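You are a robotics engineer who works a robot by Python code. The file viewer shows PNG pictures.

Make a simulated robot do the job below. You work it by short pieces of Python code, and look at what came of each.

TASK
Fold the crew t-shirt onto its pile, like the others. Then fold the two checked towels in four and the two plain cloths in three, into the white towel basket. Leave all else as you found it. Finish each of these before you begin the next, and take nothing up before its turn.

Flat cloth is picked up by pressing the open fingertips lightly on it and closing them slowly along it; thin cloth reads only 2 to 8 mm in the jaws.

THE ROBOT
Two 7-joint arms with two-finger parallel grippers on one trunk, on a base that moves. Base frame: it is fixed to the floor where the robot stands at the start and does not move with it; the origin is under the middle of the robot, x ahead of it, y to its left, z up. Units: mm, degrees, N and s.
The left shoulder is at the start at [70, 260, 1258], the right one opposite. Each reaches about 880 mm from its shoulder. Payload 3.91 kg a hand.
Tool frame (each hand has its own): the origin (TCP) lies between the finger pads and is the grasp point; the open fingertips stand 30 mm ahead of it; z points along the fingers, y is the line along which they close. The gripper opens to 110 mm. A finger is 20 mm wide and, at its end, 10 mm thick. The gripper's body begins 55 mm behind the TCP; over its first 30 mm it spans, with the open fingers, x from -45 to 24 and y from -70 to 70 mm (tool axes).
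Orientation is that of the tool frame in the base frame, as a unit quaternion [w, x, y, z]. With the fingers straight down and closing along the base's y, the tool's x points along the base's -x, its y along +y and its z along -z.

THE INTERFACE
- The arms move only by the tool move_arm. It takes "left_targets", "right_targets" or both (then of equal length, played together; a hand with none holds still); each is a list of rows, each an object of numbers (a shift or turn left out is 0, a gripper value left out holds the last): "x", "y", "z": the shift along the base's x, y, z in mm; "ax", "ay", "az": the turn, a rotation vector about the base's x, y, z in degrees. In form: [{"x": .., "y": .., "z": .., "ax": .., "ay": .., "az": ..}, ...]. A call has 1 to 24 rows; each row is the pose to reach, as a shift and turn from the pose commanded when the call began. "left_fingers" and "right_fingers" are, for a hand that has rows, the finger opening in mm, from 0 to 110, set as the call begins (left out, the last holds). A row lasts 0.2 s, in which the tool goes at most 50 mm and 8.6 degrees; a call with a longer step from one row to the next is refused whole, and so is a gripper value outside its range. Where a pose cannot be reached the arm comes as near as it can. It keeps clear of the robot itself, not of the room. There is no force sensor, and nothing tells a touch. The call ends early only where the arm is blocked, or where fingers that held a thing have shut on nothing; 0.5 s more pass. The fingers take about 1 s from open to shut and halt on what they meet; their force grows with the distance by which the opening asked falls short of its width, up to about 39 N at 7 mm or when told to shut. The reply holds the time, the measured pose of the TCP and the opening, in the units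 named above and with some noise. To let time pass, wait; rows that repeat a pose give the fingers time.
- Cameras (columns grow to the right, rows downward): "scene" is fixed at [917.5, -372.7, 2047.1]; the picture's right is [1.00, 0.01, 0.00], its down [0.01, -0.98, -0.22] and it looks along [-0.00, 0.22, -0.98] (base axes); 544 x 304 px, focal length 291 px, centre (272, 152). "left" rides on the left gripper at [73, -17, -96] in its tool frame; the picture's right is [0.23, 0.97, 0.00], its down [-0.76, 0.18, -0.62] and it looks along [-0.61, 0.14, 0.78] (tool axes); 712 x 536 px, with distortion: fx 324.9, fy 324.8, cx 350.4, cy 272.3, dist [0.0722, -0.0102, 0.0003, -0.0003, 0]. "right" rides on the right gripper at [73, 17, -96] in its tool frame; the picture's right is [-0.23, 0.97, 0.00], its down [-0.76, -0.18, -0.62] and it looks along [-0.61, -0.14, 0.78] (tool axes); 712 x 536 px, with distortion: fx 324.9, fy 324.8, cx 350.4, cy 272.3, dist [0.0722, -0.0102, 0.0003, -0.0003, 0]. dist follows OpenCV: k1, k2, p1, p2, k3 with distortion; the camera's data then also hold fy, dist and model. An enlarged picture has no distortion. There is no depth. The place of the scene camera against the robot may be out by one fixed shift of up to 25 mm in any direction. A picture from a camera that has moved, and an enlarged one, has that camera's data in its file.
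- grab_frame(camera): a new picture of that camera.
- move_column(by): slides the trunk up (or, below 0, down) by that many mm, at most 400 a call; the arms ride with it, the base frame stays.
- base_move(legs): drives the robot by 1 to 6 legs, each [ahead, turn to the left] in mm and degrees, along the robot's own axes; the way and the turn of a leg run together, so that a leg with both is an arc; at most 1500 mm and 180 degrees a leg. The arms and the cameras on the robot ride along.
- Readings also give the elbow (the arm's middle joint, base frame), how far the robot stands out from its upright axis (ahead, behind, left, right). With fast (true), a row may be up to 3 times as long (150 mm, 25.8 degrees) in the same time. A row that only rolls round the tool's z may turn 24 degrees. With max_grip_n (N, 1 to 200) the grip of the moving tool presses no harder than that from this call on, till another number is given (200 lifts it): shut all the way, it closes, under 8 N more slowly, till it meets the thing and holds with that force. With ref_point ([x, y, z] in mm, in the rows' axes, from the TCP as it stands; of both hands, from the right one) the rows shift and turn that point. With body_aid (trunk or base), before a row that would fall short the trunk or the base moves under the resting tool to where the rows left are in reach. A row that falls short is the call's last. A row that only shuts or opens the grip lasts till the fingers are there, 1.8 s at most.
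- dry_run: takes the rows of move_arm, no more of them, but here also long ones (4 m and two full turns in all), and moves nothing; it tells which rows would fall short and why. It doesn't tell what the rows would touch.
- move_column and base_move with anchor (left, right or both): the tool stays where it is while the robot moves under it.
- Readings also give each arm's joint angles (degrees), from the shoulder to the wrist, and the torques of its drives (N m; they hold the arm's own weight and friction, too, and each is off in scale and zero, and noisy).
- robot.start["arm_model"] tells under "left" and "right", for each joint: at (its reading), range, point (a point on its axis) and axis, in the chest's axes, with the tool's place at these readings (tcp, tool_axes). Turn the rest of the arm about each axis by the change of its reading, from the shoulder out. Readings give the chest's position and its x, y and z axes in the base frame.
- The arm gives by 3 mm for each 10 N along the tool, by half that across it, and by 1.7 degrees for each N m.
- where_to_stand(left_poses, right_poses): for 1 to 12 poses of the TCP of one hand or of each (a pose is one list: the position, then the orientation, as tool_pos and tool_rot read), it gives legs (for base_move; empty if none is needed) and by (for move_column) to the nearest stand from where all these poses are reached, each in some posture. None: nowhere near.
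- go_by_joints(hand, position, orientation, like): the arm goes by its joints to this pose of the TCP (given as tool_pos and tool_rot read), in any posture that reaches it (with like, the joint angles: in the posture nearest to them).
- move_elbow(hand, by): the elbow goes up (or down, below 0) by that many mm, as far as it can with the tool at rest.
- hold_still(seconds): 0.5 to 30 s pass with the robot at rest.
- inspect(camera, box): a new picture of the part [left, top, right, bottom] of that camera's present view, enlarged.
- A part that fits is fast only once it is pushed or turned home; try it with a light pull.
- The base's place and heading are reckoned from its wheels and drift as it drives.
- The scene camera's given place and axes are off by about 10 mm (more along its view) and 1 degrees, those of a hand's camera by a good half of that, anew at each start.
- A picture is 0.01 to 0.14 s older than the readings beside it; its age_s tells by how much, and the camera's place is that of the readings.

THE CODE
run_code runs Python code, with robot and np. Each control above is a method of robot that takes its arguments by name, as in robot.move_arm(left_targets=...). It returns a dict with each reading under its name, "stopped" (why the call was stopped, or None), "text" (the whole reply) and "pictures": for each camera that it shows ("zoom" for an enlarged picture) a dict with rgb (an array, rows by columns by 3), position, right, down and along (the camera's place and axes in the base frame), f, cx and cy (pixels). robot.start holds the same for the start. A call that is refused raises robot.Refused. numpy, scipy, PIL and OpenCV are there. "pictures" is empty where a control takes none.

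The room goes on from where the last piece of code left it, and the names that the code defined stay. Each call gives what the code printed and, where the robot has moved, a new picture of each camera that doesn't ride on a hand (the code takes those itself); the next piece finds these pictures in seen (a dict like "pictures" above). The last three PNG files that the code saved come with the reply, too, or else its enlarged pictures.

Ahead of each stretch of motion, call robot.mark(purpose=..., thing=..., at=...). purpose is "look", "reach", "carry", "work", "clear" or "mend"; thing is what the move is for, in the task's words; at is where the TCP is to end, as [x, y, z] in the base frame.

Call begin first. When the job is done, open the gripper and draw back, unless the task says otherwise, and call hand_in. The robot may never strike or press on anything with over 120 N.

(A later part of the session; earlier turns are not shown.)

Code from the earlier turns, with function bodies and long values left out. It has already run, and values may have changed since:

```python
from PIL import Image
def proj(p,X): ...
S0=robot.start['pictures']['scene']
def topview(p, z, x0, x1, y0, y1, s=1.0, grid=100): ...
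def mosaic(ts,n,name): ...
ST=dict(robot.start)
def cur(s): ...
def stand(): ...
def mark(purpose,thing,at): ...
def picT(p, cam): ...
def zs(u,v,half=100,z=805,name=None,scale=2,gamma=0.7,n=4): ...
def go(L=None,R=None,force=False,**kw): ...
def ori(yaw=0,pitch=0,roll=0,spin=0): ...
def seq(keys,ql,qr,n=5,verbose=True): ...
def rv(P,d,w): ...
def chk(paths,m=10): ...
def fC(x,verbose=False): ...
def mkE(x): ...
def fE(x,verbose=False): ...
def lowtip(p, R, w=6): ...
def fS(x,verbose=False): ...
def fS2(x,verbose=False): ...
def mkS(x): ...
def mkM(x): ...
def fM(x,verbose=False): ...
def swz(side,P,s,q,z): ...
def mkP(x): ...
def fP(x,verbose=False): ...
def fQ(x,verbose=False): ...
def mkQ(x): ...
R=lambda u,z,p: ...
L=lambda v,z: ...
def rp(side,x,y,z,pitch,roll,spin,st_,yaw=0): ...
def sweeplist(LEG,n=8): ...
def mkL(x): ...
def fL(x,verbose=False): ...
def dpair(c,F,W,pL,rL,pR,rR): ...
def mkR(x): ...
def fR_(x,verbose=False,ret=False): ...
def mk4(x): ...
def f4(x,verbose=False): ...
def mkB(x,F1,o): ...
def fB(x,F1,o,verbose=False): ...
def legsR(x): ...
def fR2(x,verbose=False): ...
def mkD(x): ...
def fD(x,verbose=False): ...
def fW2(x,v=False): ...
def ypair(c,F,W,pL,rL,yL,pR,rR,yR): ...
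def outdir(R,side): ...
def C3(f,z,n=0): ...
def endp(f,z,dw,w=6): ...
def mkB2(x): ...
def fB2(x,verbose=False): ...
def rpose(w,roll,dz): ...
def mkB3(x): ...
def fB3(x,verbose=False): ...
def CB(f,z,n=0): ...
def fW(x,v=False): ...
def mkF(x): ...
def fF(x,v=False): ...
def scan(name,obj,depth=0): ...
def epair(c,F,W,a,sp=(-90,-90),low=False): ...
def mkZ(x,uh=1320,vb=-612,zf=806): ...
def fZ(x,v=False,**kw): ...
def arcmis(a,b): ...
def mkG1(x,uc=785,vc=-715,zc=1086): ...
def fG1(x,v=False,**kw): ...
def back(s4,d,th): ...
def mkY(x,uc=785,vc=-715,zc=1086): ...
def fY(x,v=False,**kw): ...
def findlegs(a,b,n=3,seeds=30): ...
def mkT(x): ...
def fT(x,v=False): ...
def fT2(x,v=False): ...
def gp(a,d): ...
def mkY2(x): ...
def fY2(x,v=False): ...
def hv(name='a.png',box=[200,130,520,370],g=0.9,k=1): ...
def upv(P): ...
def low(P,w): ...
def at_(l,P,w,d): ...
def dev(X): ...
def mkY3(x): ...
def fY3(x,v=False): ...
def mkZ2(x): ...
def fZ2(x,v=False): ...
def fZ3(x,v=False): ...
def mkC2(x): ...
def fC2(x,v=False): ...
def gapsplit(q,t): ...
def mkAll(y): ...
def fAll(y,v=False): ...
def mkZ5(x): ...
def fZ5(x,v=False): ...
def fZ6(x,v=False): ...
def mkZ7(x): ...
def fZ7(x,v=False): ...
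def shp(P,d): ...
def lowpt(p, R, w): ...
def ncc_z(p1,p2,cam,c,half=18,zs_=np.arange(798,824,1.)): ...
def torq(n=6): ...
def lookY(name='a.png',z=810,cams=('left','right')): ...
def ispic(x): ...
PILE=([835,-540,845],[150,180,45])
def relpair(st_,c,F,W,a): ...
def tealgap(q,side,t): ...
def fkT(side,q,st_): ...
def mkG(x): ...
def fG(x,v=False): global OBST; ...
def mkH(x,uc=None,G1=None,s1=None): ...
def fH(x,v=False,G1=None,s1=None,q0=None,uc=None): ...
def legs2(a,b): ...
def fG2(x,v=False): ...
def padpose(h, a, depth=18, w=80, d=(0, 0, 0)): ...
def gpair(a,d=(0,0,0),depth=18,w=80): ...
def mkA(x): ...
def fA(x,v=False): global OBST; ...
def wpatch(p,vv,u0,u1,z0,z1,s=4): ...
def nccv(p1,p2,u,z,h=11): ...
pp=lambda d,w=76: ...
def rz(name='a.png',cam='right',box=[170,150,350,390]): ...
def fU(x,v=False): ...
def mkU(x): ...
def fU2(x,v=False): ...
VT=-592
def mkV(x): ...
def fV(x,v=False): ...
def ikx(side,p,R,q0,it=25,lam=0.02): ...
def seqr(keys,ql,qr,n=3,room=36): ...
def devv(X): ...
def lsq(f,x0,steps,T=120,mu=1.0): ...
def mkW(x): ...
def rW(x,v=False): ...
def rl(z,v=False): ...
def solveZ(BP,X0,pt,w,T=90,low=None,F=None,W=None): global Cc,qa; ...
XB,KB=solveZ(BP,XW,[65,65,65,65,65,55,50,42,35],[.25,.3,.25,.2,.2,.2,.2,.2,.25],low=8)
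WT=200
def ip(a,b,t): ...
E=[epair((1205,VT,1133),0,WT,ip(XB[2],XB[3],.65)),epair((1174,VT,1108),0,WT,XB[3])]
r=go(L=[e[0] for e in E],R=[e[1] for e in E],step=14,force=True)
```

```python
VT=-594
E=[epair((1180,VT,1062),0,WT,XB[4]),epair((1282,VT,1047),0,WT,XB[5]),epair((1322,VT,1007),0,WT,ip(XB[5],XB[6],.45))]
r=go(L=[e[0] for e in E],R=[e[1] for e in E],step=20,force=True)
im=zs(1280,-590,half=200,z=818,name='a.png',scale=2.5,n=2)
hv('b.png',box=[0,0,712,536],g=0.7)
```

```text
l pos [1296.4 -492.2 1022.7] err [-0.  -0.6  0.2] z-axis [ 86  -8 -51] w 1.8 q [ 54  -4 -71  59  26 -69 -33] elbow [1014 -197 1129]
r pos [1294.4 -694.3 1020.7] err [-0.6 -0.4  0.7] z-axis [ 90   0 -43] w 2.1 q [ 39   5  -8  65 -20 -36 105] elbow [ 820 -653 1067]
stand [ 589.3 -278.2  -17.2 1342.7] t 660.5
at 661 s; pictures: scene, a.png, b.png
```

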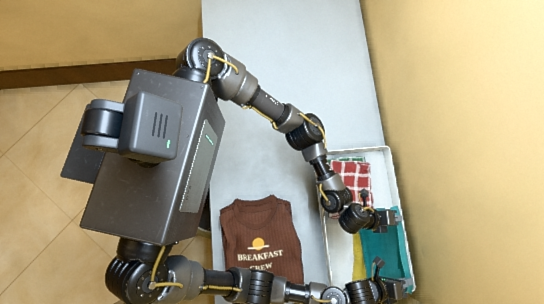

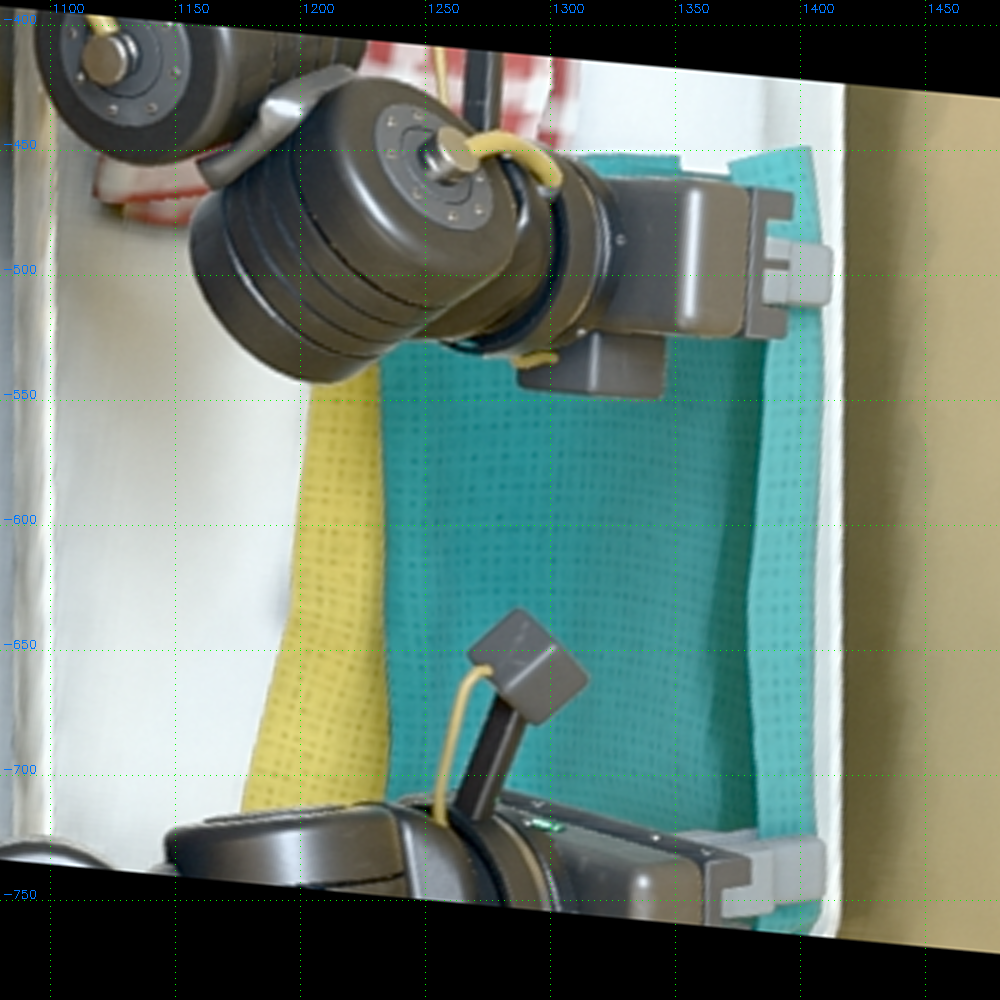

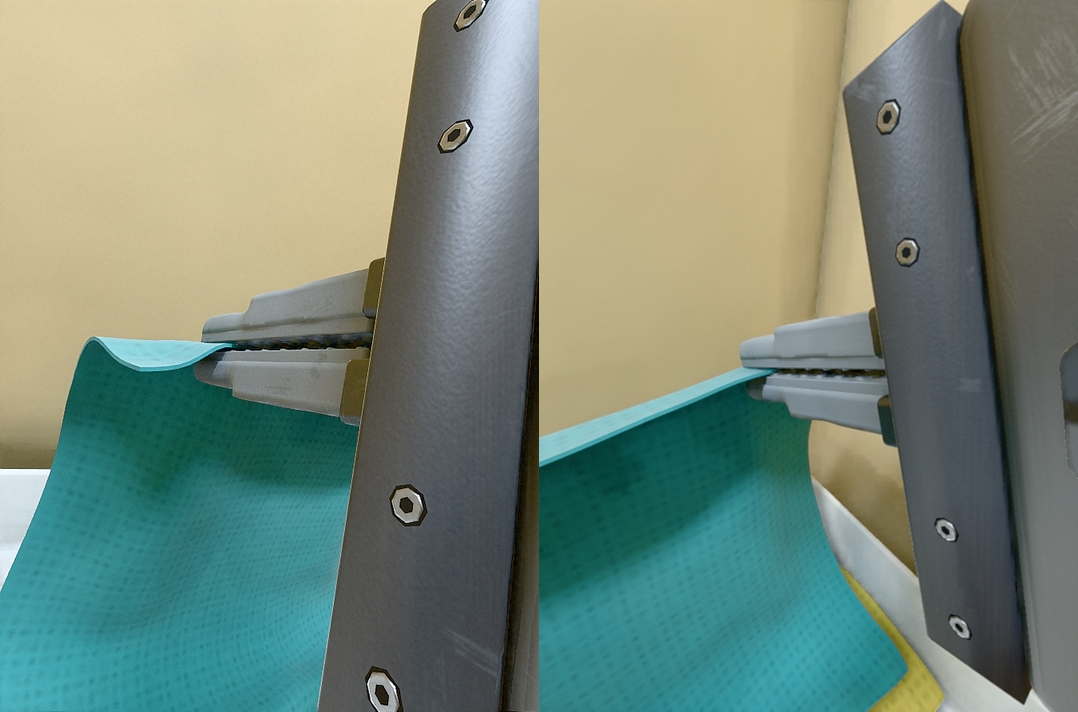

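```python
E=[epair((1272,VT,1034),0,WT,XB[5]),epair((1288,VT,1015),0,WT,ip(XB[5],XB[6],.2)),epair((1322,VT,984),0,WT,ip(XB[5],XB[6],.55))]
r=go(L=[e[0] for e in E],R=[e[1] for e in E],step=16,force=True)
im=zs(1280,-590,half=200,z=818,name='a.png',scale=2.5,n=2)
hv('b.png',box=[0,0,712,536],g=0.7)
```

```text
l pos [1297.1 -491.9  998.7] err [ 0.5 -0.6 -1. ] z-axis [ 85  -9 -52] w 1.8 q [ 52  -4 -71  57  24 -66 -31] elbow [1007 -197 1121]
r pos [1295.4 -694.4  997.1] err [ 0.2 -0.5 -0.4] z-axis [ 90   0 -44] w 2.1 q [ 38   5  -9  62 -19 -33 104] elbow [ 820 -652 1066]
stand [ 589.3 -278.2  -17.2 1342.6] t 663.1
at 664 s; pictures: scene, a.png, b.png
```

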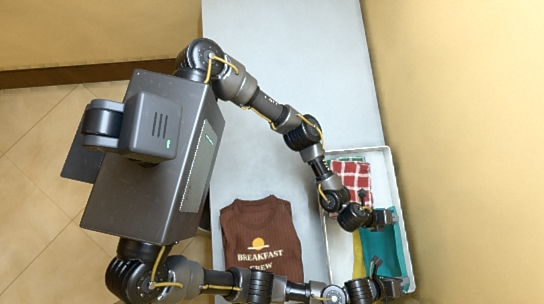

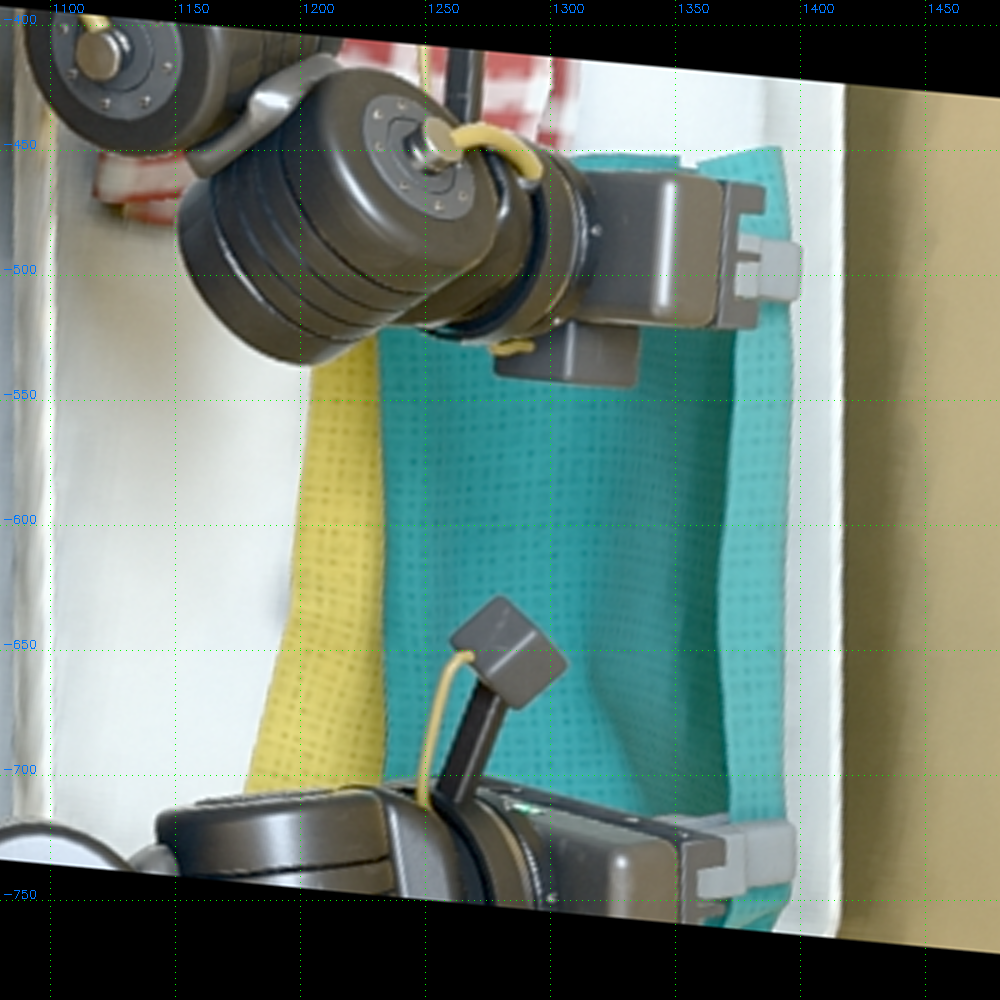

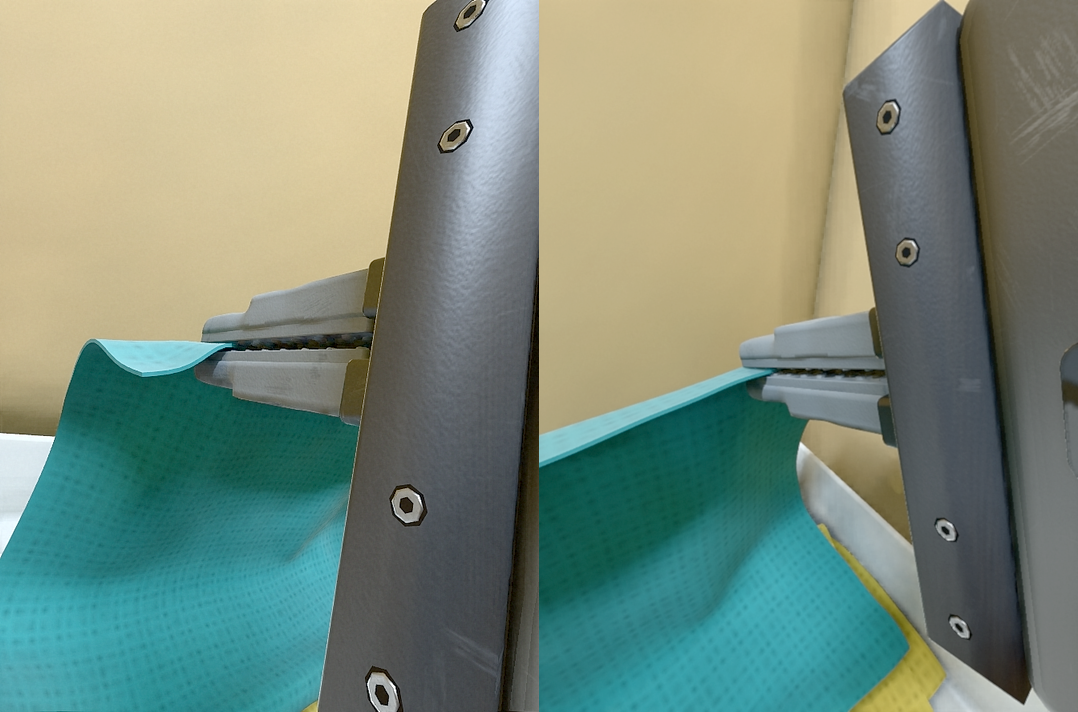

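```python
BP=[(1358,VT,965),(1372,VT,933),(1322,VT,912),(1282,VT,868),(1260,VT,823)]
XC,KC=solveZ(BP,[XB[6]+[5,0,0,5,0,0],XB[6]+[8,0,0,8,0,0],XB[7]+[5,0,0,5,0,0],ip(XB[7],XB[8],.5),XB[8]],[55,55,50,45,42],[.25,.3,.3,.3,.3],low=4)
```

```text
iters 10 cost 102.8
[ 589 -278  -17 1343] L [ 52  -5 -71  56  24 -66 -31] R [ 39   5  -9  61 -19 -33 104] {'gap': 73, 'trunk': 42, 'cam': 48, 'room': 47, 'lim': 18, 'j4': 55} err 0 jump 0
[ 589 -278  -17 1343] L [ 54  -8 -71  41  22 -52 -27] R [ 47   2 -11  43 -15 -25 100] {'gap': 73, 'trunk': 36, 'cam': 52, 'room': 44, 'lim': 15, 'j4': 41} err 0 jump 7
[ 589 -278  -17 1343] L [ 54 -10 -66  31  14 -43 -24] R [ 52  -3 -15  26   0 -15  97] {'gap': 62, 'trunk': 33, 'cam': 66, 'room': 30, 'lim': 13, 'j4': 25} err 0 jump 8
[ 589 -278  -17 1343] L [ 51  -9 -61  42  10 -57 -26] R [ 44   4  -9  43 -21 -29 101] {'gap': 68, 'trunk': 33, 'cam': 57, 'room': 37, 'lim': 13, 'j4': 35} err 0 jump 9
[ 589 -278  -17 1343] L [ 46  -9 -64  44  14 -58 -25] R [ 40   5 -10  47 -23 -37 103] {'gap': 77, 'trunk': 31, 'cam': 56, 'room': 36, 'lim': 13, 'j4': 42} err 0 jump 3
[ 589 -278  -17 1343] L [ 43 -10 -64  42  13 -55 -24] R [ 39   5 -10  45 -23 -38 102] {'gap': 77, 'trunk': 29, 'cam': 57, 'room': 36, 'lim': 13, 'j4': 41} err 0 jump 1
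[[62, -7, 0, 62, -1, 0], [58, -9, -1, 63, -7, -2], [48, -4, -1, 55, 2, 0], [47, -5, -1, 46, 2, 0], [44, -6, -1, 42, 2, 0]] [[5.0, 4.0], [8.0, 12.0], [4.0, 1.0], [3.0, 1.0], [5.0, 1.0]] [83, 48, 47, 31, 14]
at 664 s; pictures: none, as the robot has not moved
```

```python
E=[epair((1356,VT,962),0,WT,XC[0]),epair((1364,VT,932),0,WT,[57,-7,0,62,-2,0]),epair((1322,VT,912),0,WT,XC[2])]
chk({'left':[e[0] for e in E],'right':[e[1] for e in E]},15)
r=go(L=[e[0] for e in E[:2]],R=[e[1] for e in E[:2]],step=16,force=True)
im=zs(1280,-590,half=200,z=818,name='a.png',scale=2.5,n=2)
hv('b.png',box=[0,0,712,536],g=0.7)
```

```text
basket gap {'left': 54, 'right': 47}
l pos [1339.4 -490.9  948.1] err [ 0.4 -0.6 -0.1] z-axis [ 83 -13 -54] w 1.8 q [ 54 -10 -65  33  15 -47 -25] elbow [ 997 -233 1136]
r pos [1337.3 -693.7  945.4] err [-0.2 -0.7 -0.7] z-axis [ 88  -3 -47] w 2.1 q [ 50   0 -12  31 -12 -17  96] elbow [ 876 -637 1121]
stand [ 589.3 -278.2  -17.2 1342.6] t 665.2
at 665 s; pictures: scene, a.png, b.png
```

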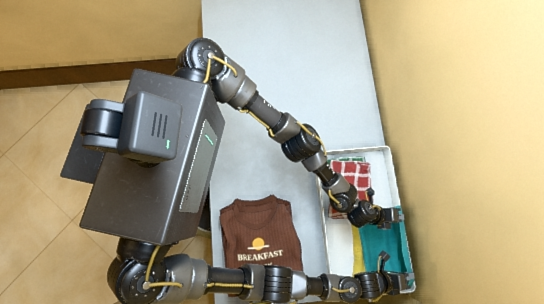

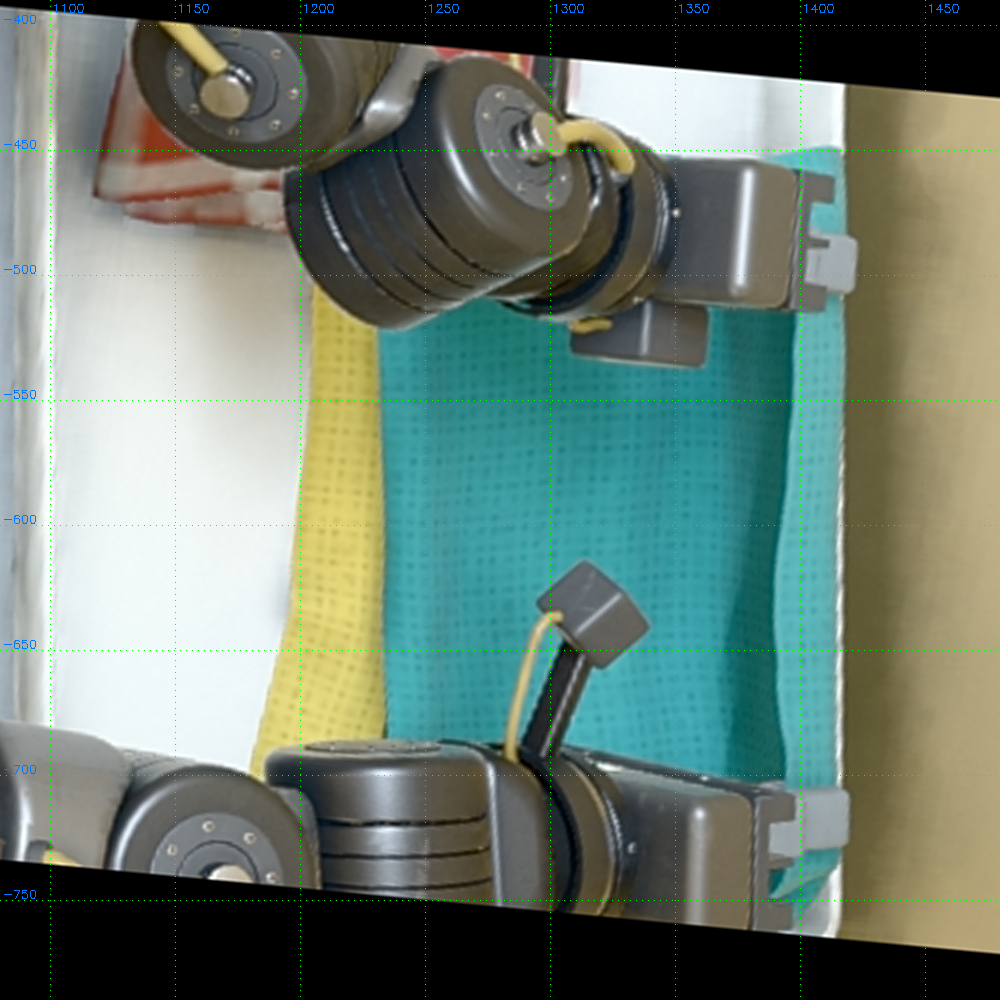

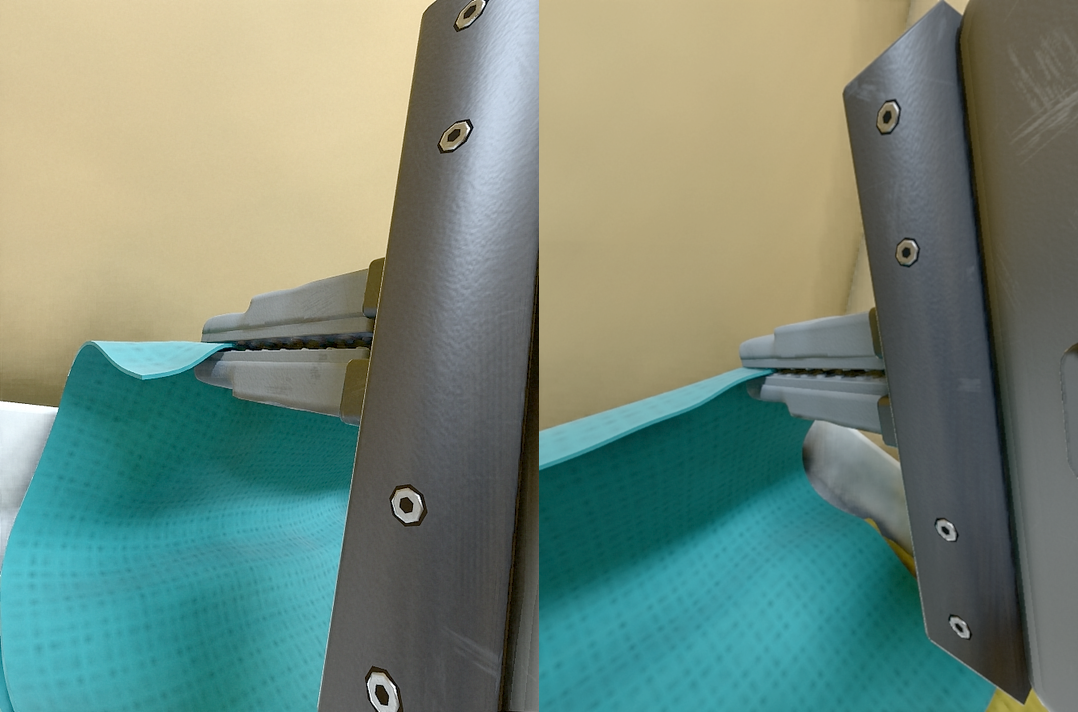

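```python
E=[epair((1322,VT,912),0,WT,XC[2]),epair((1290,VT,876),0,WT,XC[3])]
chk({'left':[e[0] for e in E],'right':[e[1] for e in E]},15)
r=go(L=[e[0] for e in E],R=[e[1] for e in E],step=16,force=True)
im=zs(1280,-590,half=200,z=818,name='a.png',scale=2.5,n=2)
hv('b.png',box=[0,0,712,536],g=0.7)
```

```text
basket gap {'left': 61, 'right': 34}
l pos [1268.2 -491.6  896.1] err [-0.1 -0.3 -0.4] z-axis [ 72  -9 -68] w 1.8 q [ 46  -9 -63  44  14 -58 -26] elbow [ 974 -217 1098]
r pos [1268.2 -695.2  896.5] err [-0.2 -0.2 -0.3] z-axis [ 72   3 -69] w 2.1 q [ 42   5 -11  46 -24 -38 104] elbow [ 833 -657 1081]
stand [ 589.3 -278.2  -17.2 1342.9] t 667.2
at 667 s; pictures: scene, a.png, b.png
```

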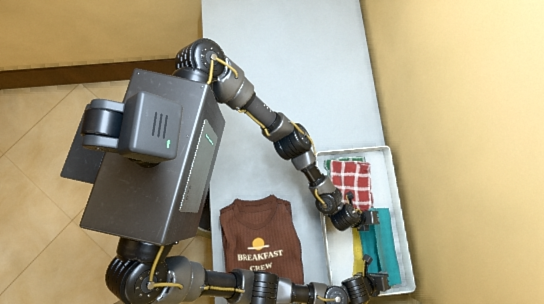

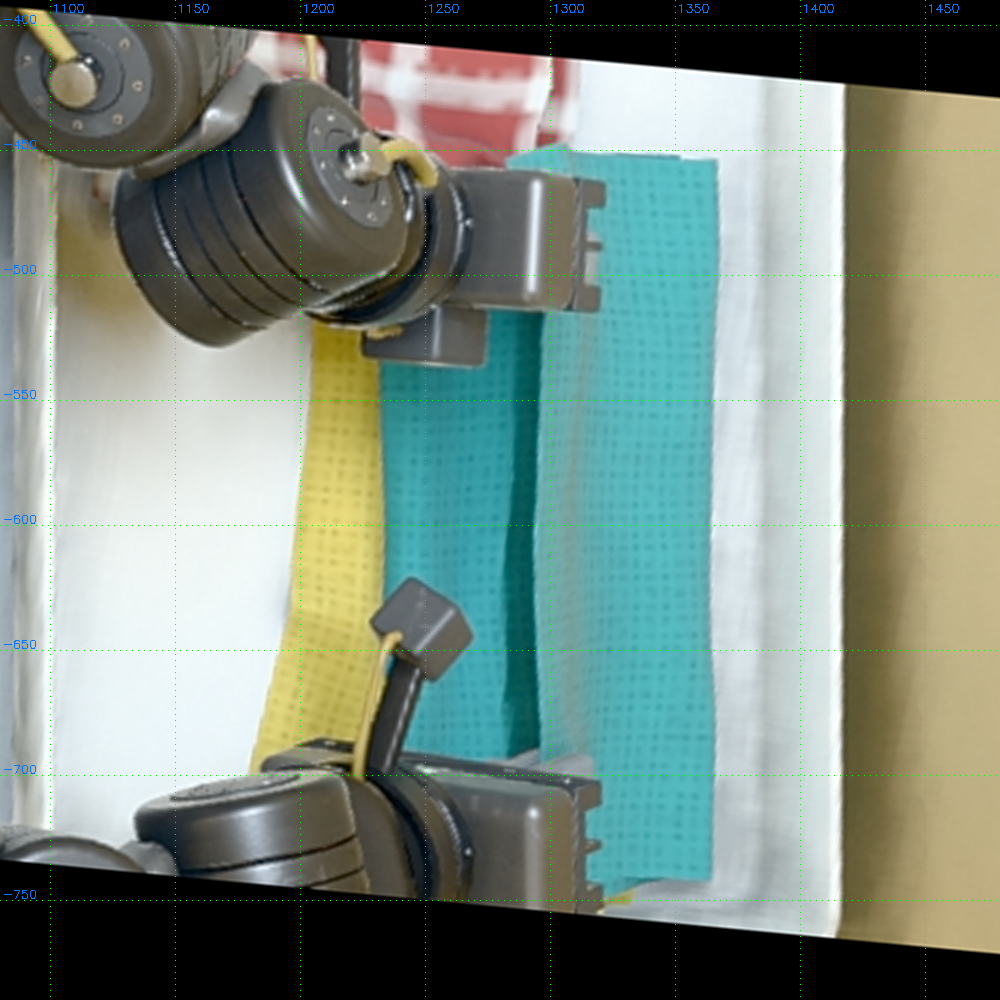

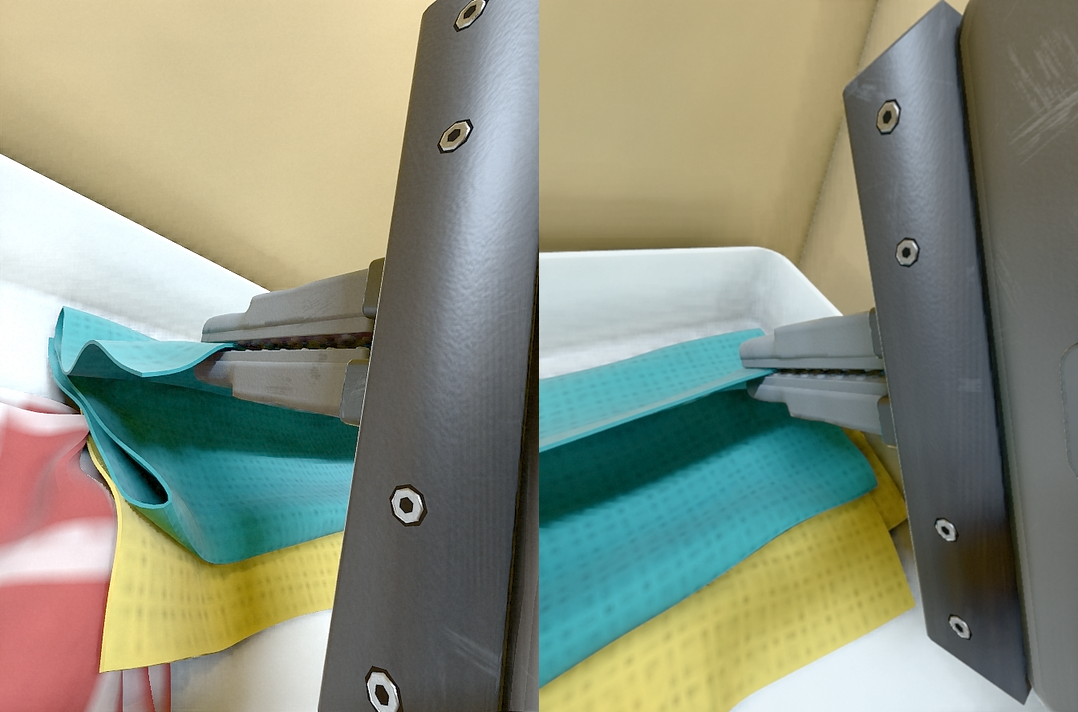

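```python
a=XC[4].copy();a[1]=-4;a[3]=39;a[4]=1
Lq=lowtip([1259,-494,834],ori(a[2],a[0],a[1],-90));Rq=lowtip([1259,-694,825],ori(a[5],a[3],a[4],-90))
chk({'left':[Lq],'right':[Rq]},12)
r=go(L=[Lq],R=[Rq],step=13,force=True)
im=zs(1280,-590,half=200,z=820,name='a.png',scale=2.5,n=2)
hv('b.png',box=[0,0,712,536],g=0.7)
```

```text
basket gap {'left': 37, 'right': 19}
l pos [1238.7 -491.8  864.3] err [ 0.5 -0.2  0. ] z-axis [ 69  -8 -71] w 1.8 q [ 44 -10 -64  44  14 -58 -25] elbow [ 959 -217 1085]
r pos [1240.2 -695.1  855.6] err [ 0.1 -0.4 -0.4] z-axis [ 63   2 -77] w 2.1 q [ 40   5 -11  45 -23 -41 103] elbow [ 825 -655 1073]
stand [ 589.3 -278.2  -17.2 1342.9] t 668.5
at 669 s; pictures: scene, a.png, b.png
```

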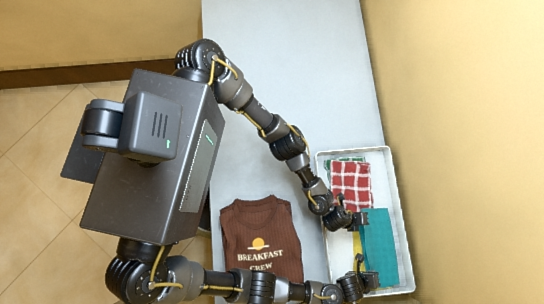

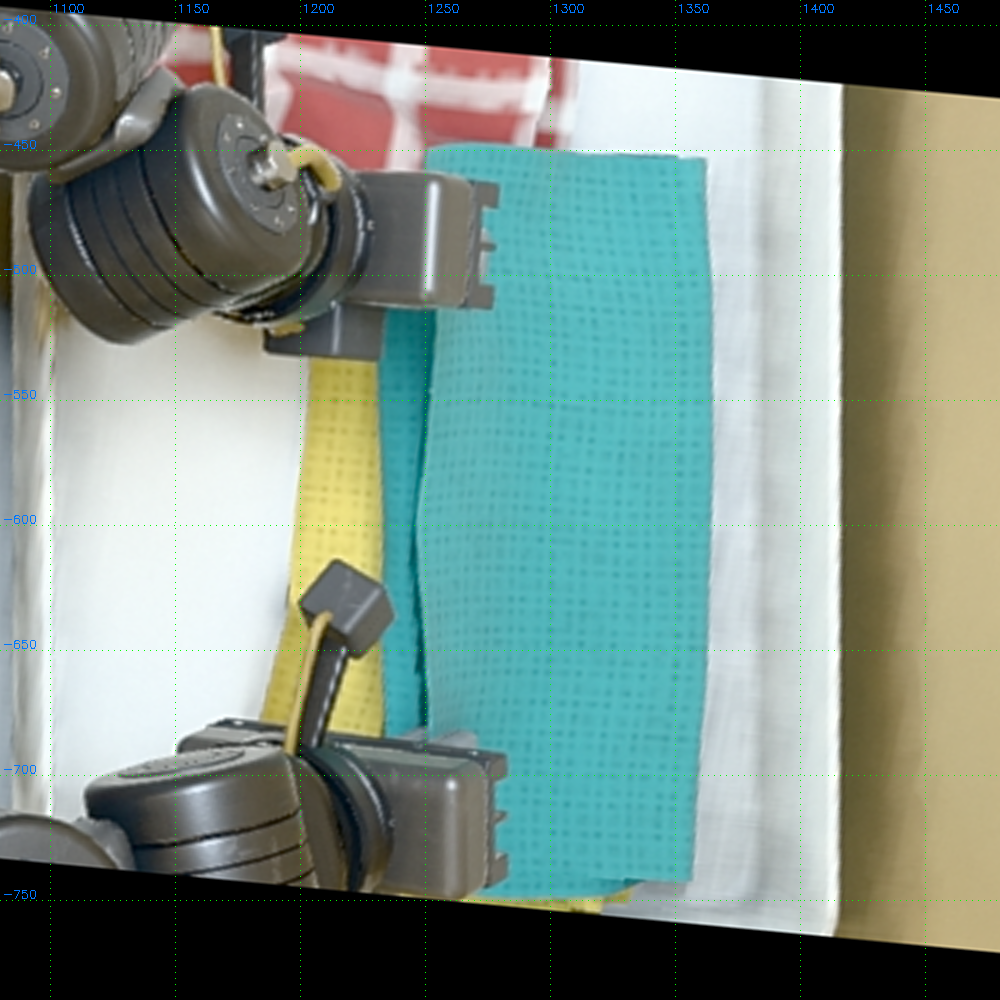

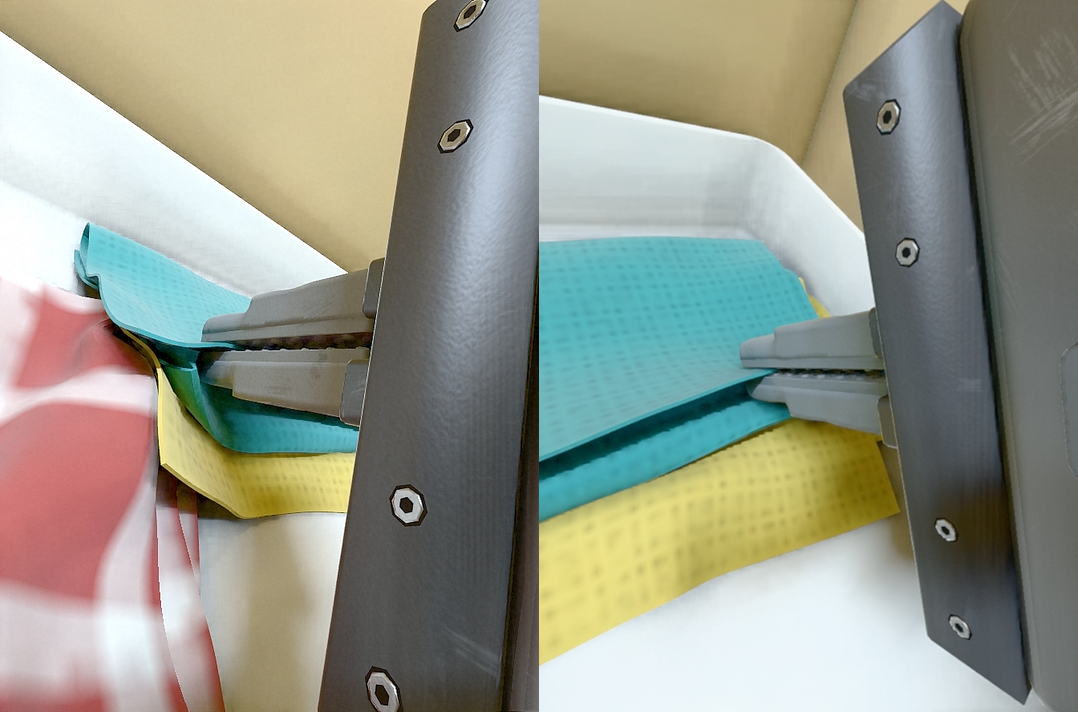

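```python
Lc,Rc=cur('left'),cur('right')
LL=[shp(Lc,[0,0,2]),shp(Lc,[-1,0,3]),shp(Lc,[-18,1,13]),shp(Lc,[-38,4,35]),shp(Lc,[-70,12,100])]
RR=[shp(Rc,[0,0,2]),shp(Rc,[-1,0,3]),shp(Rc,[-18,0,13]),shp(Rc,[-38,3,36]),shp(Rc,[-70,18,100])]
chk({'left':LL,'right':RR},12)
mark('clear','teal plain cloth',RR[-1][0])
r=go(L=LL,R=RR,lf=16,rf=16,step=28)
lookY(z=820)
hv('b.png',box=[0,0,712,536],g=0.7)
```

```text
basket gap {'left': 33, 'right': 21}
l pos [1168.  -479.6  963.8] err [-0.2 -0.1 -0.5] z-axis [ 69  -9 -72] w 15.9 q [ 45   0 -74  80  24 -87 -28] elbow [ 986 -162 1080]
r pos [1170.  -676.6  956. ] err [-0.2 -0.   0. ] z-axis [ 63   2 -78] w 16.1 q [ 29   3   3  83 -48 -68 119] elbow [ 773 -633 1027]
stand [ 589.3 -278.2  -17.2 1343.3] t 671.1
at 671 s; pictures: scene, a.png, b.png
```

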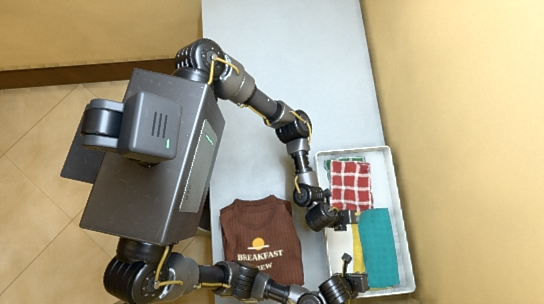

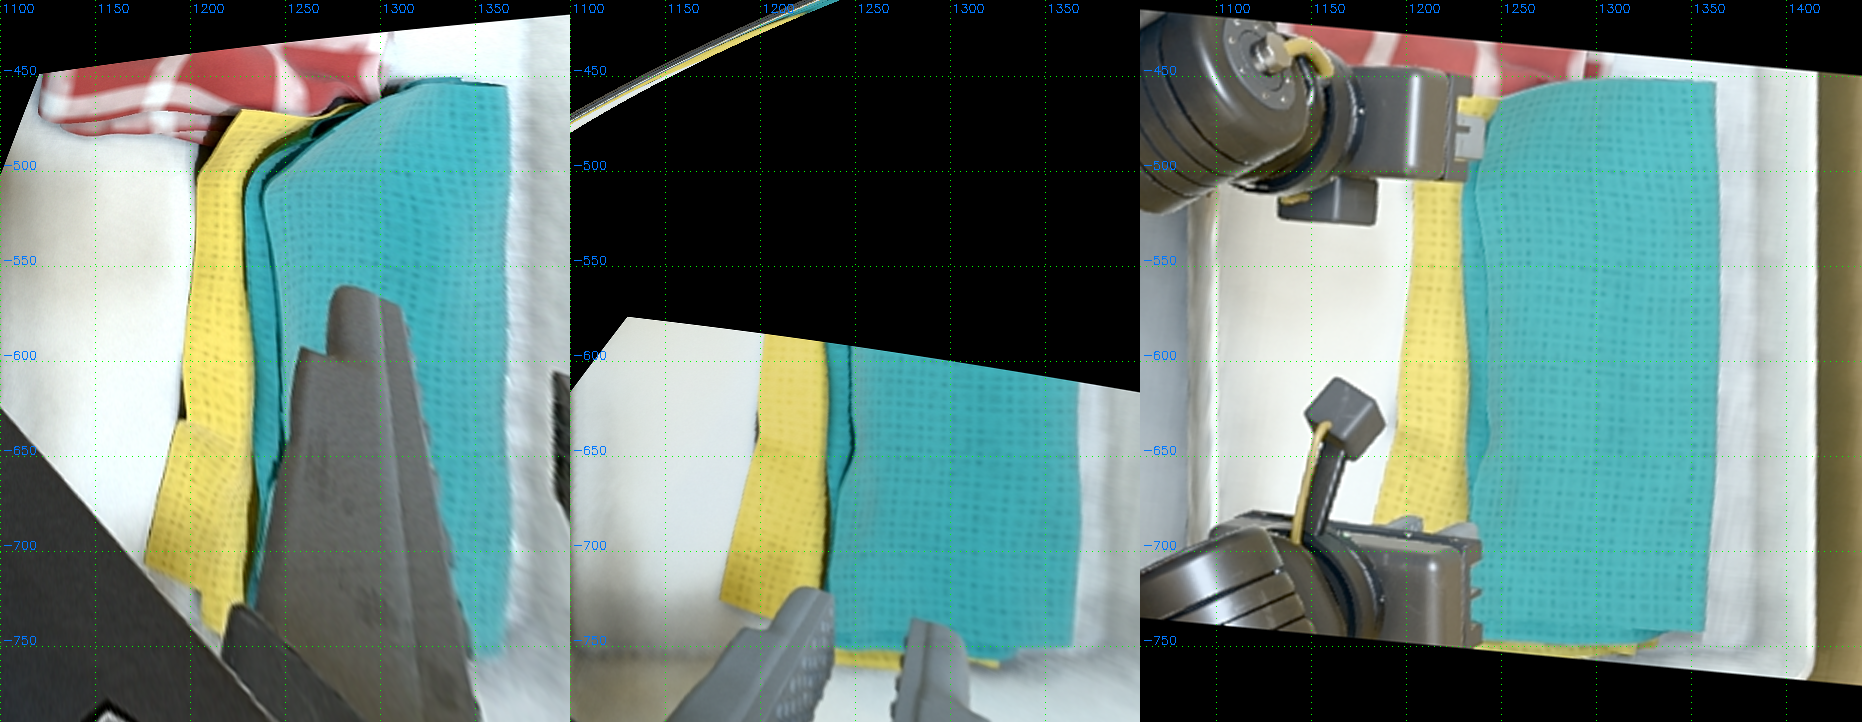

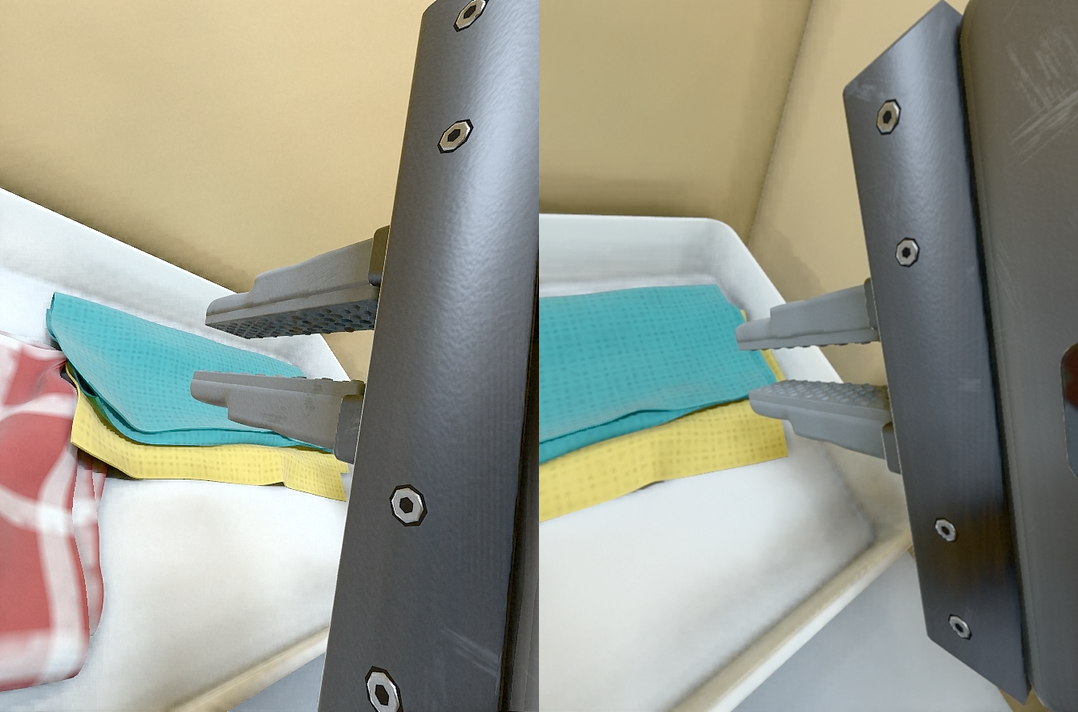

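```python
S=stand();qa=(np.array(ST['left_joint angles']),np.array(ST['right_joint angles']));Lc,Rc=cur('left'),cur('right');OBST=[PILE]
def mkE(x): return [(S,Lc,Rc),(S,rv(Lc,x[0:3],x[3:6]),rv(Rc,x[6:9],x[9:12]))]
tg=np.array([-70,160,90,0,-15,-15, -70,60,100,0,-25,0.])
def rE(x): 
    res,_=seqr(mkE(x),*qa,n=6,room=45);return res+list((x-tg)*np.tile([.03,.02,.05,.05,.05,.05],2))
xE=lsq(rE,tg,np.tile([3,3,3,.7,.7,.7],2),T=30);print(np.round(xE));K=mkE(xE);seq(K,*qa,n=6)
chk({'left':[K[1][1]],'right':[K[1][2]]},30)
mark('clear','teal plain cloth',K[1][2][0])
r=go(L=[K[1][1]],R=[K[1][2]],lf=90,rf=90,step=30)
im=zs(1240,-490,half=300,z=820,name='a.png',scale=2.8)
im=zs(840,-530,half=240,z=890,name='b.png',scale=2)
```

```text
iters 8 cost 2.4
[-41. 116.  82.  -1. -16. -15. -59.  72. 100.  -7. -15.   2.]
[ 589 -278  -17 1343] L [ 45  -1 -74  79  24 -87 -28] R [ 29   3   3  83 -47 -68 119] {'gap': 67, 'trunk': 49, 'cam': 20, 'room': 34, 'lim': 22, 'j4': 79} err 0 jump 0
[ 589 -278  -17 1343] L [  71   22 -114  119   27  -92   -5] R [ 19   0  -2 115 -49 -75 122] {'gap': 75, 'trunk': 58, 'cam': 10, 'room': 44, 'lim': 22, 'j4': 87} err 0 jump 9
basket gap {'left': 93, 'right': 92}
l pos [1127.7 -363.6 1045.4] err [ 0.7 -0.3 -0.6] z-axis [ 81 -29 -51] w 90.2 q [  71   23 -113  120   25  -92   -5] elbow [1091  -36 1213]
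r pos [1111.5 -605.3 1055.1] err [ 0.4 -0.6 -0.5] z-axis [ 81  -3 -59] w 89.7 q [ 19   0  -1 115 -51 -75 124] elbow [ 725 -594  995]
stand [ 589.3 -278.2  -17.2 1342.5] t 673.2
at 673 s; pictures: scene, a.png, b.png
```

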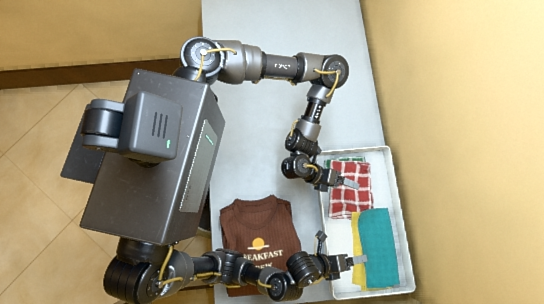

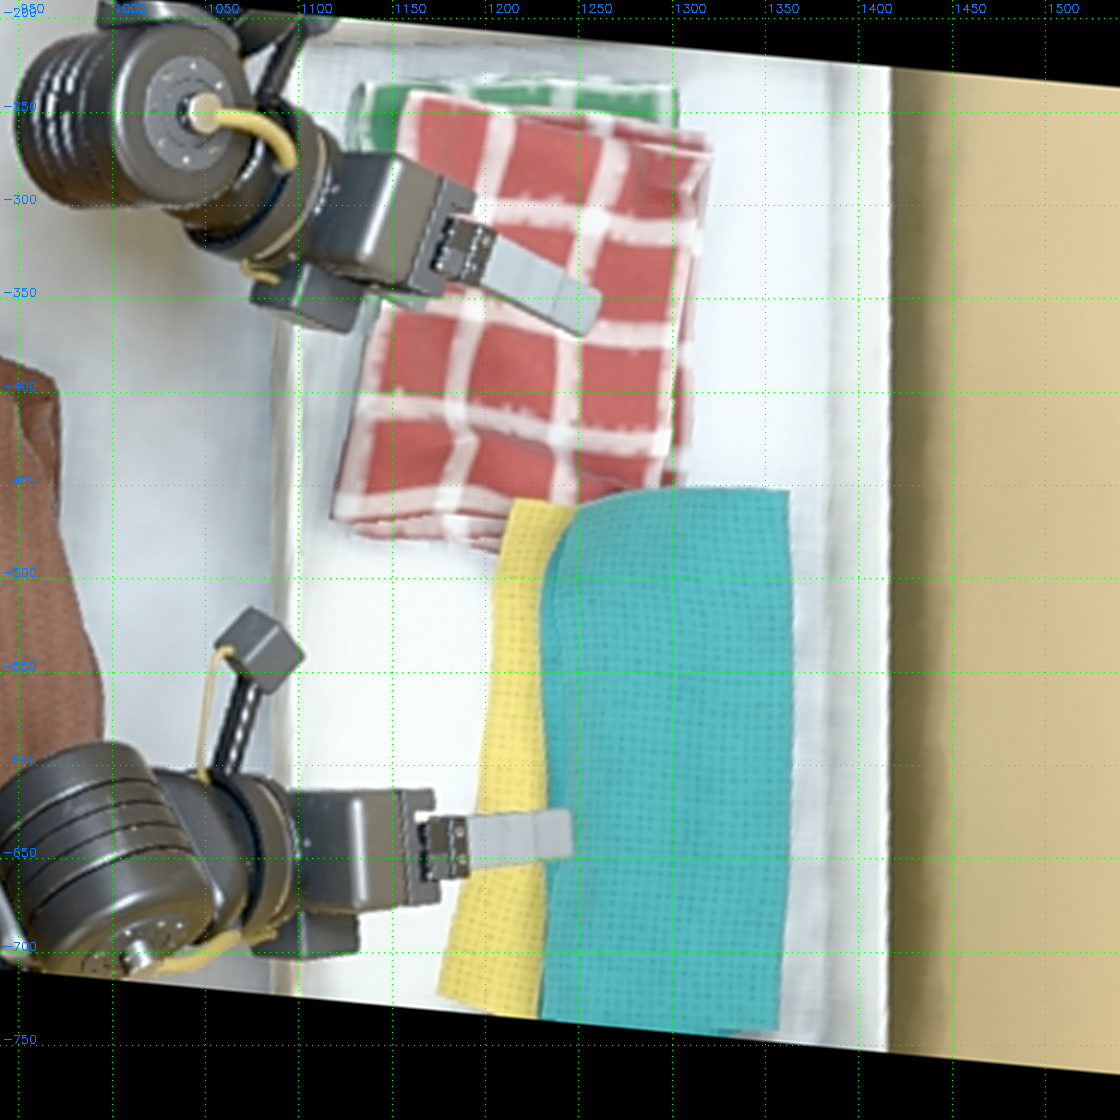

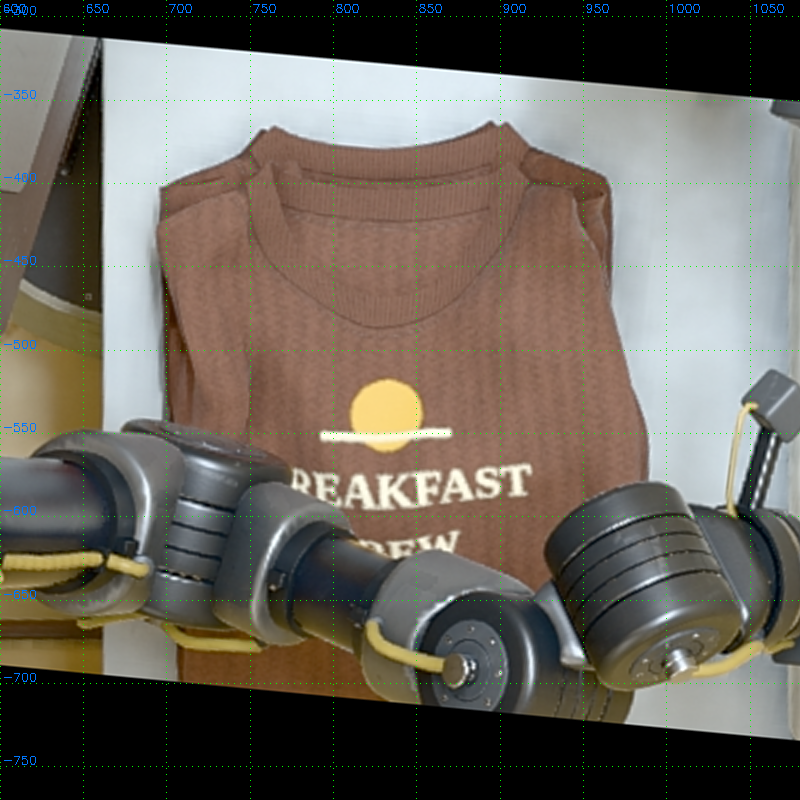

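```python
pl=picT(robot.grab_frame(camera='left')['pictures']['left'],'left');c=proj(pl,[1245,-470,835])[0];print(c)
ims=[]
for cam in ('left','right'):
    p=robot.grab_frame(camera=cam)['pictures'][cam];ims.append((255*(np.rot90(np.asarray(p['rgb']),1)/255.)**0.8).astype('uint8'))
mosaic(ims,2,'c.png')
box=[int(max(0,c[0]-70)),int(max(0,c[1]-55)),int(min(712,c[0]+70)),int(min(536,c[1]+55))]
p=robot.inspect(camera='left',box=box)['pictures']['zoom'];Image.fromarray((255*(np.rot90(np.asarray(p['rgb']),1)/255.)**0.7).astype('uint8')).save('b.png')
im=zs(1260,-480,half=70,z=830,name='a.png',scale=2,n=6)
```

```text
[228.6 144.2]
at 673 s; pictures: c.png, b.png, a.png
```

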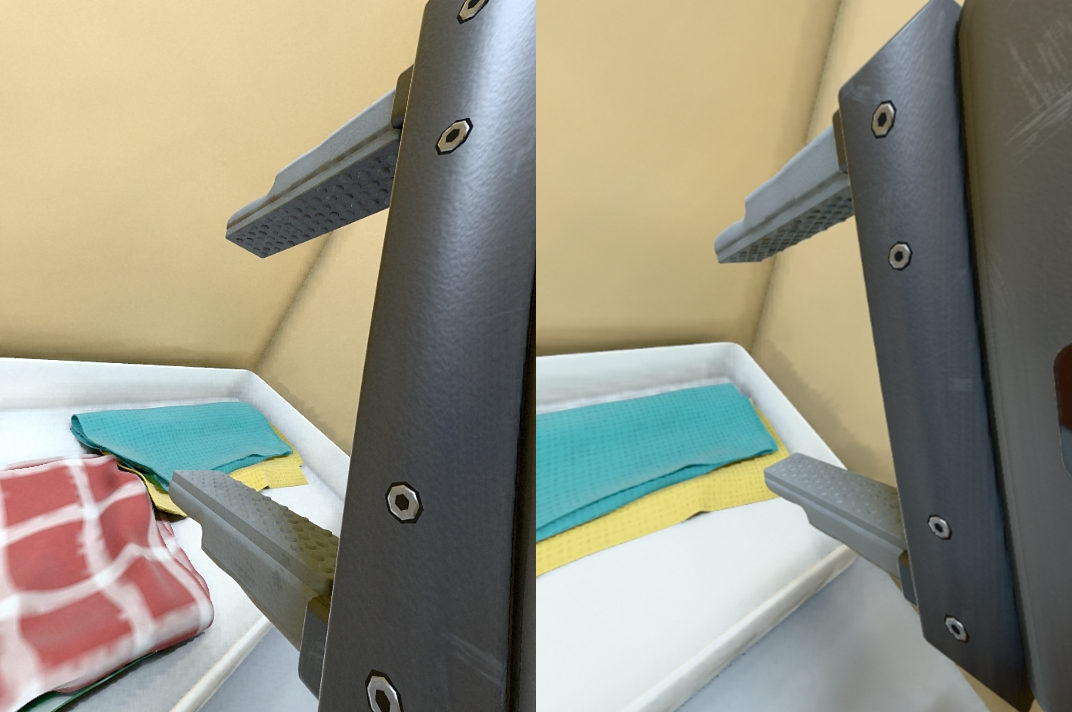

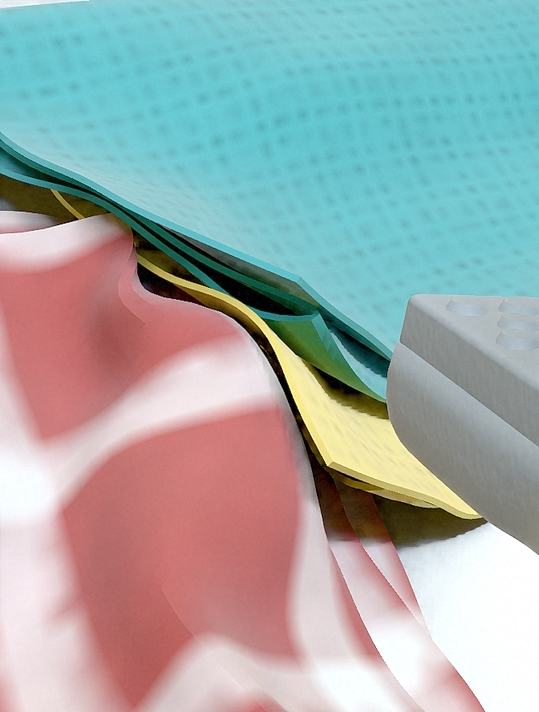

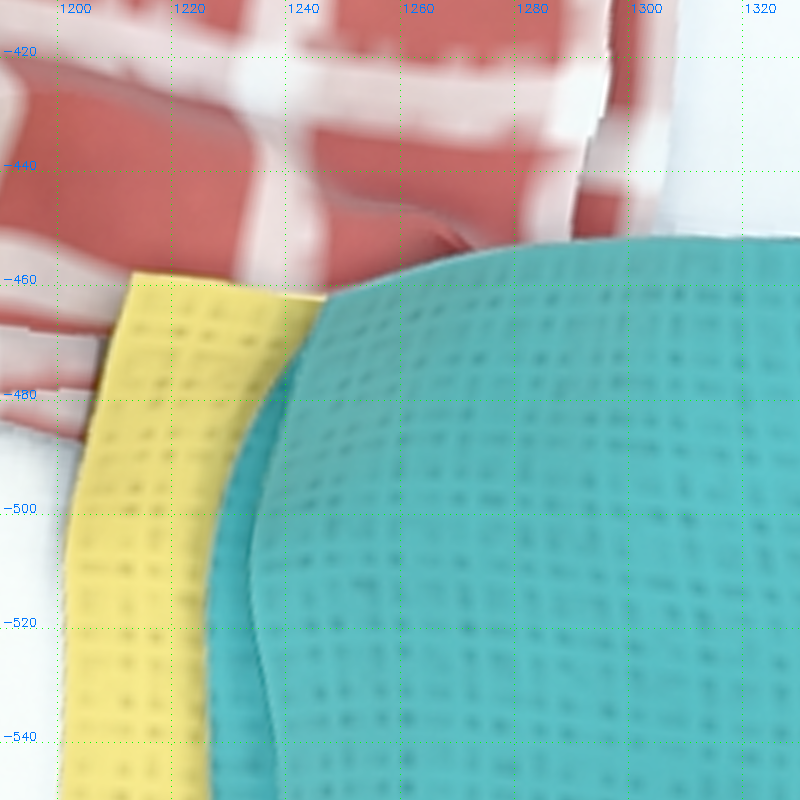

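```python
now=np.mean([robot.grab_frame(camera='scene')['pictures']['scene']['rgb'] for _ in range(3)],0).astype('uint8')
a=np.asarray(S0['rgb']).astype('uint8')
Image.fromarray(np.vstack([a,now])).resize((1088,1216)).save('a.png')
pn=dict(S0);pn['rgb']=now
mosaic([topview(picT(p,'scene'),872,1040,1440,-800,-160,1.5,50) for p in (S0,pn)],2,'b.png')
print(ST['left_width'],ST['right_width'])
```

```text
90.2 89.7
at 673 s; pictures: a.png, b.png
```

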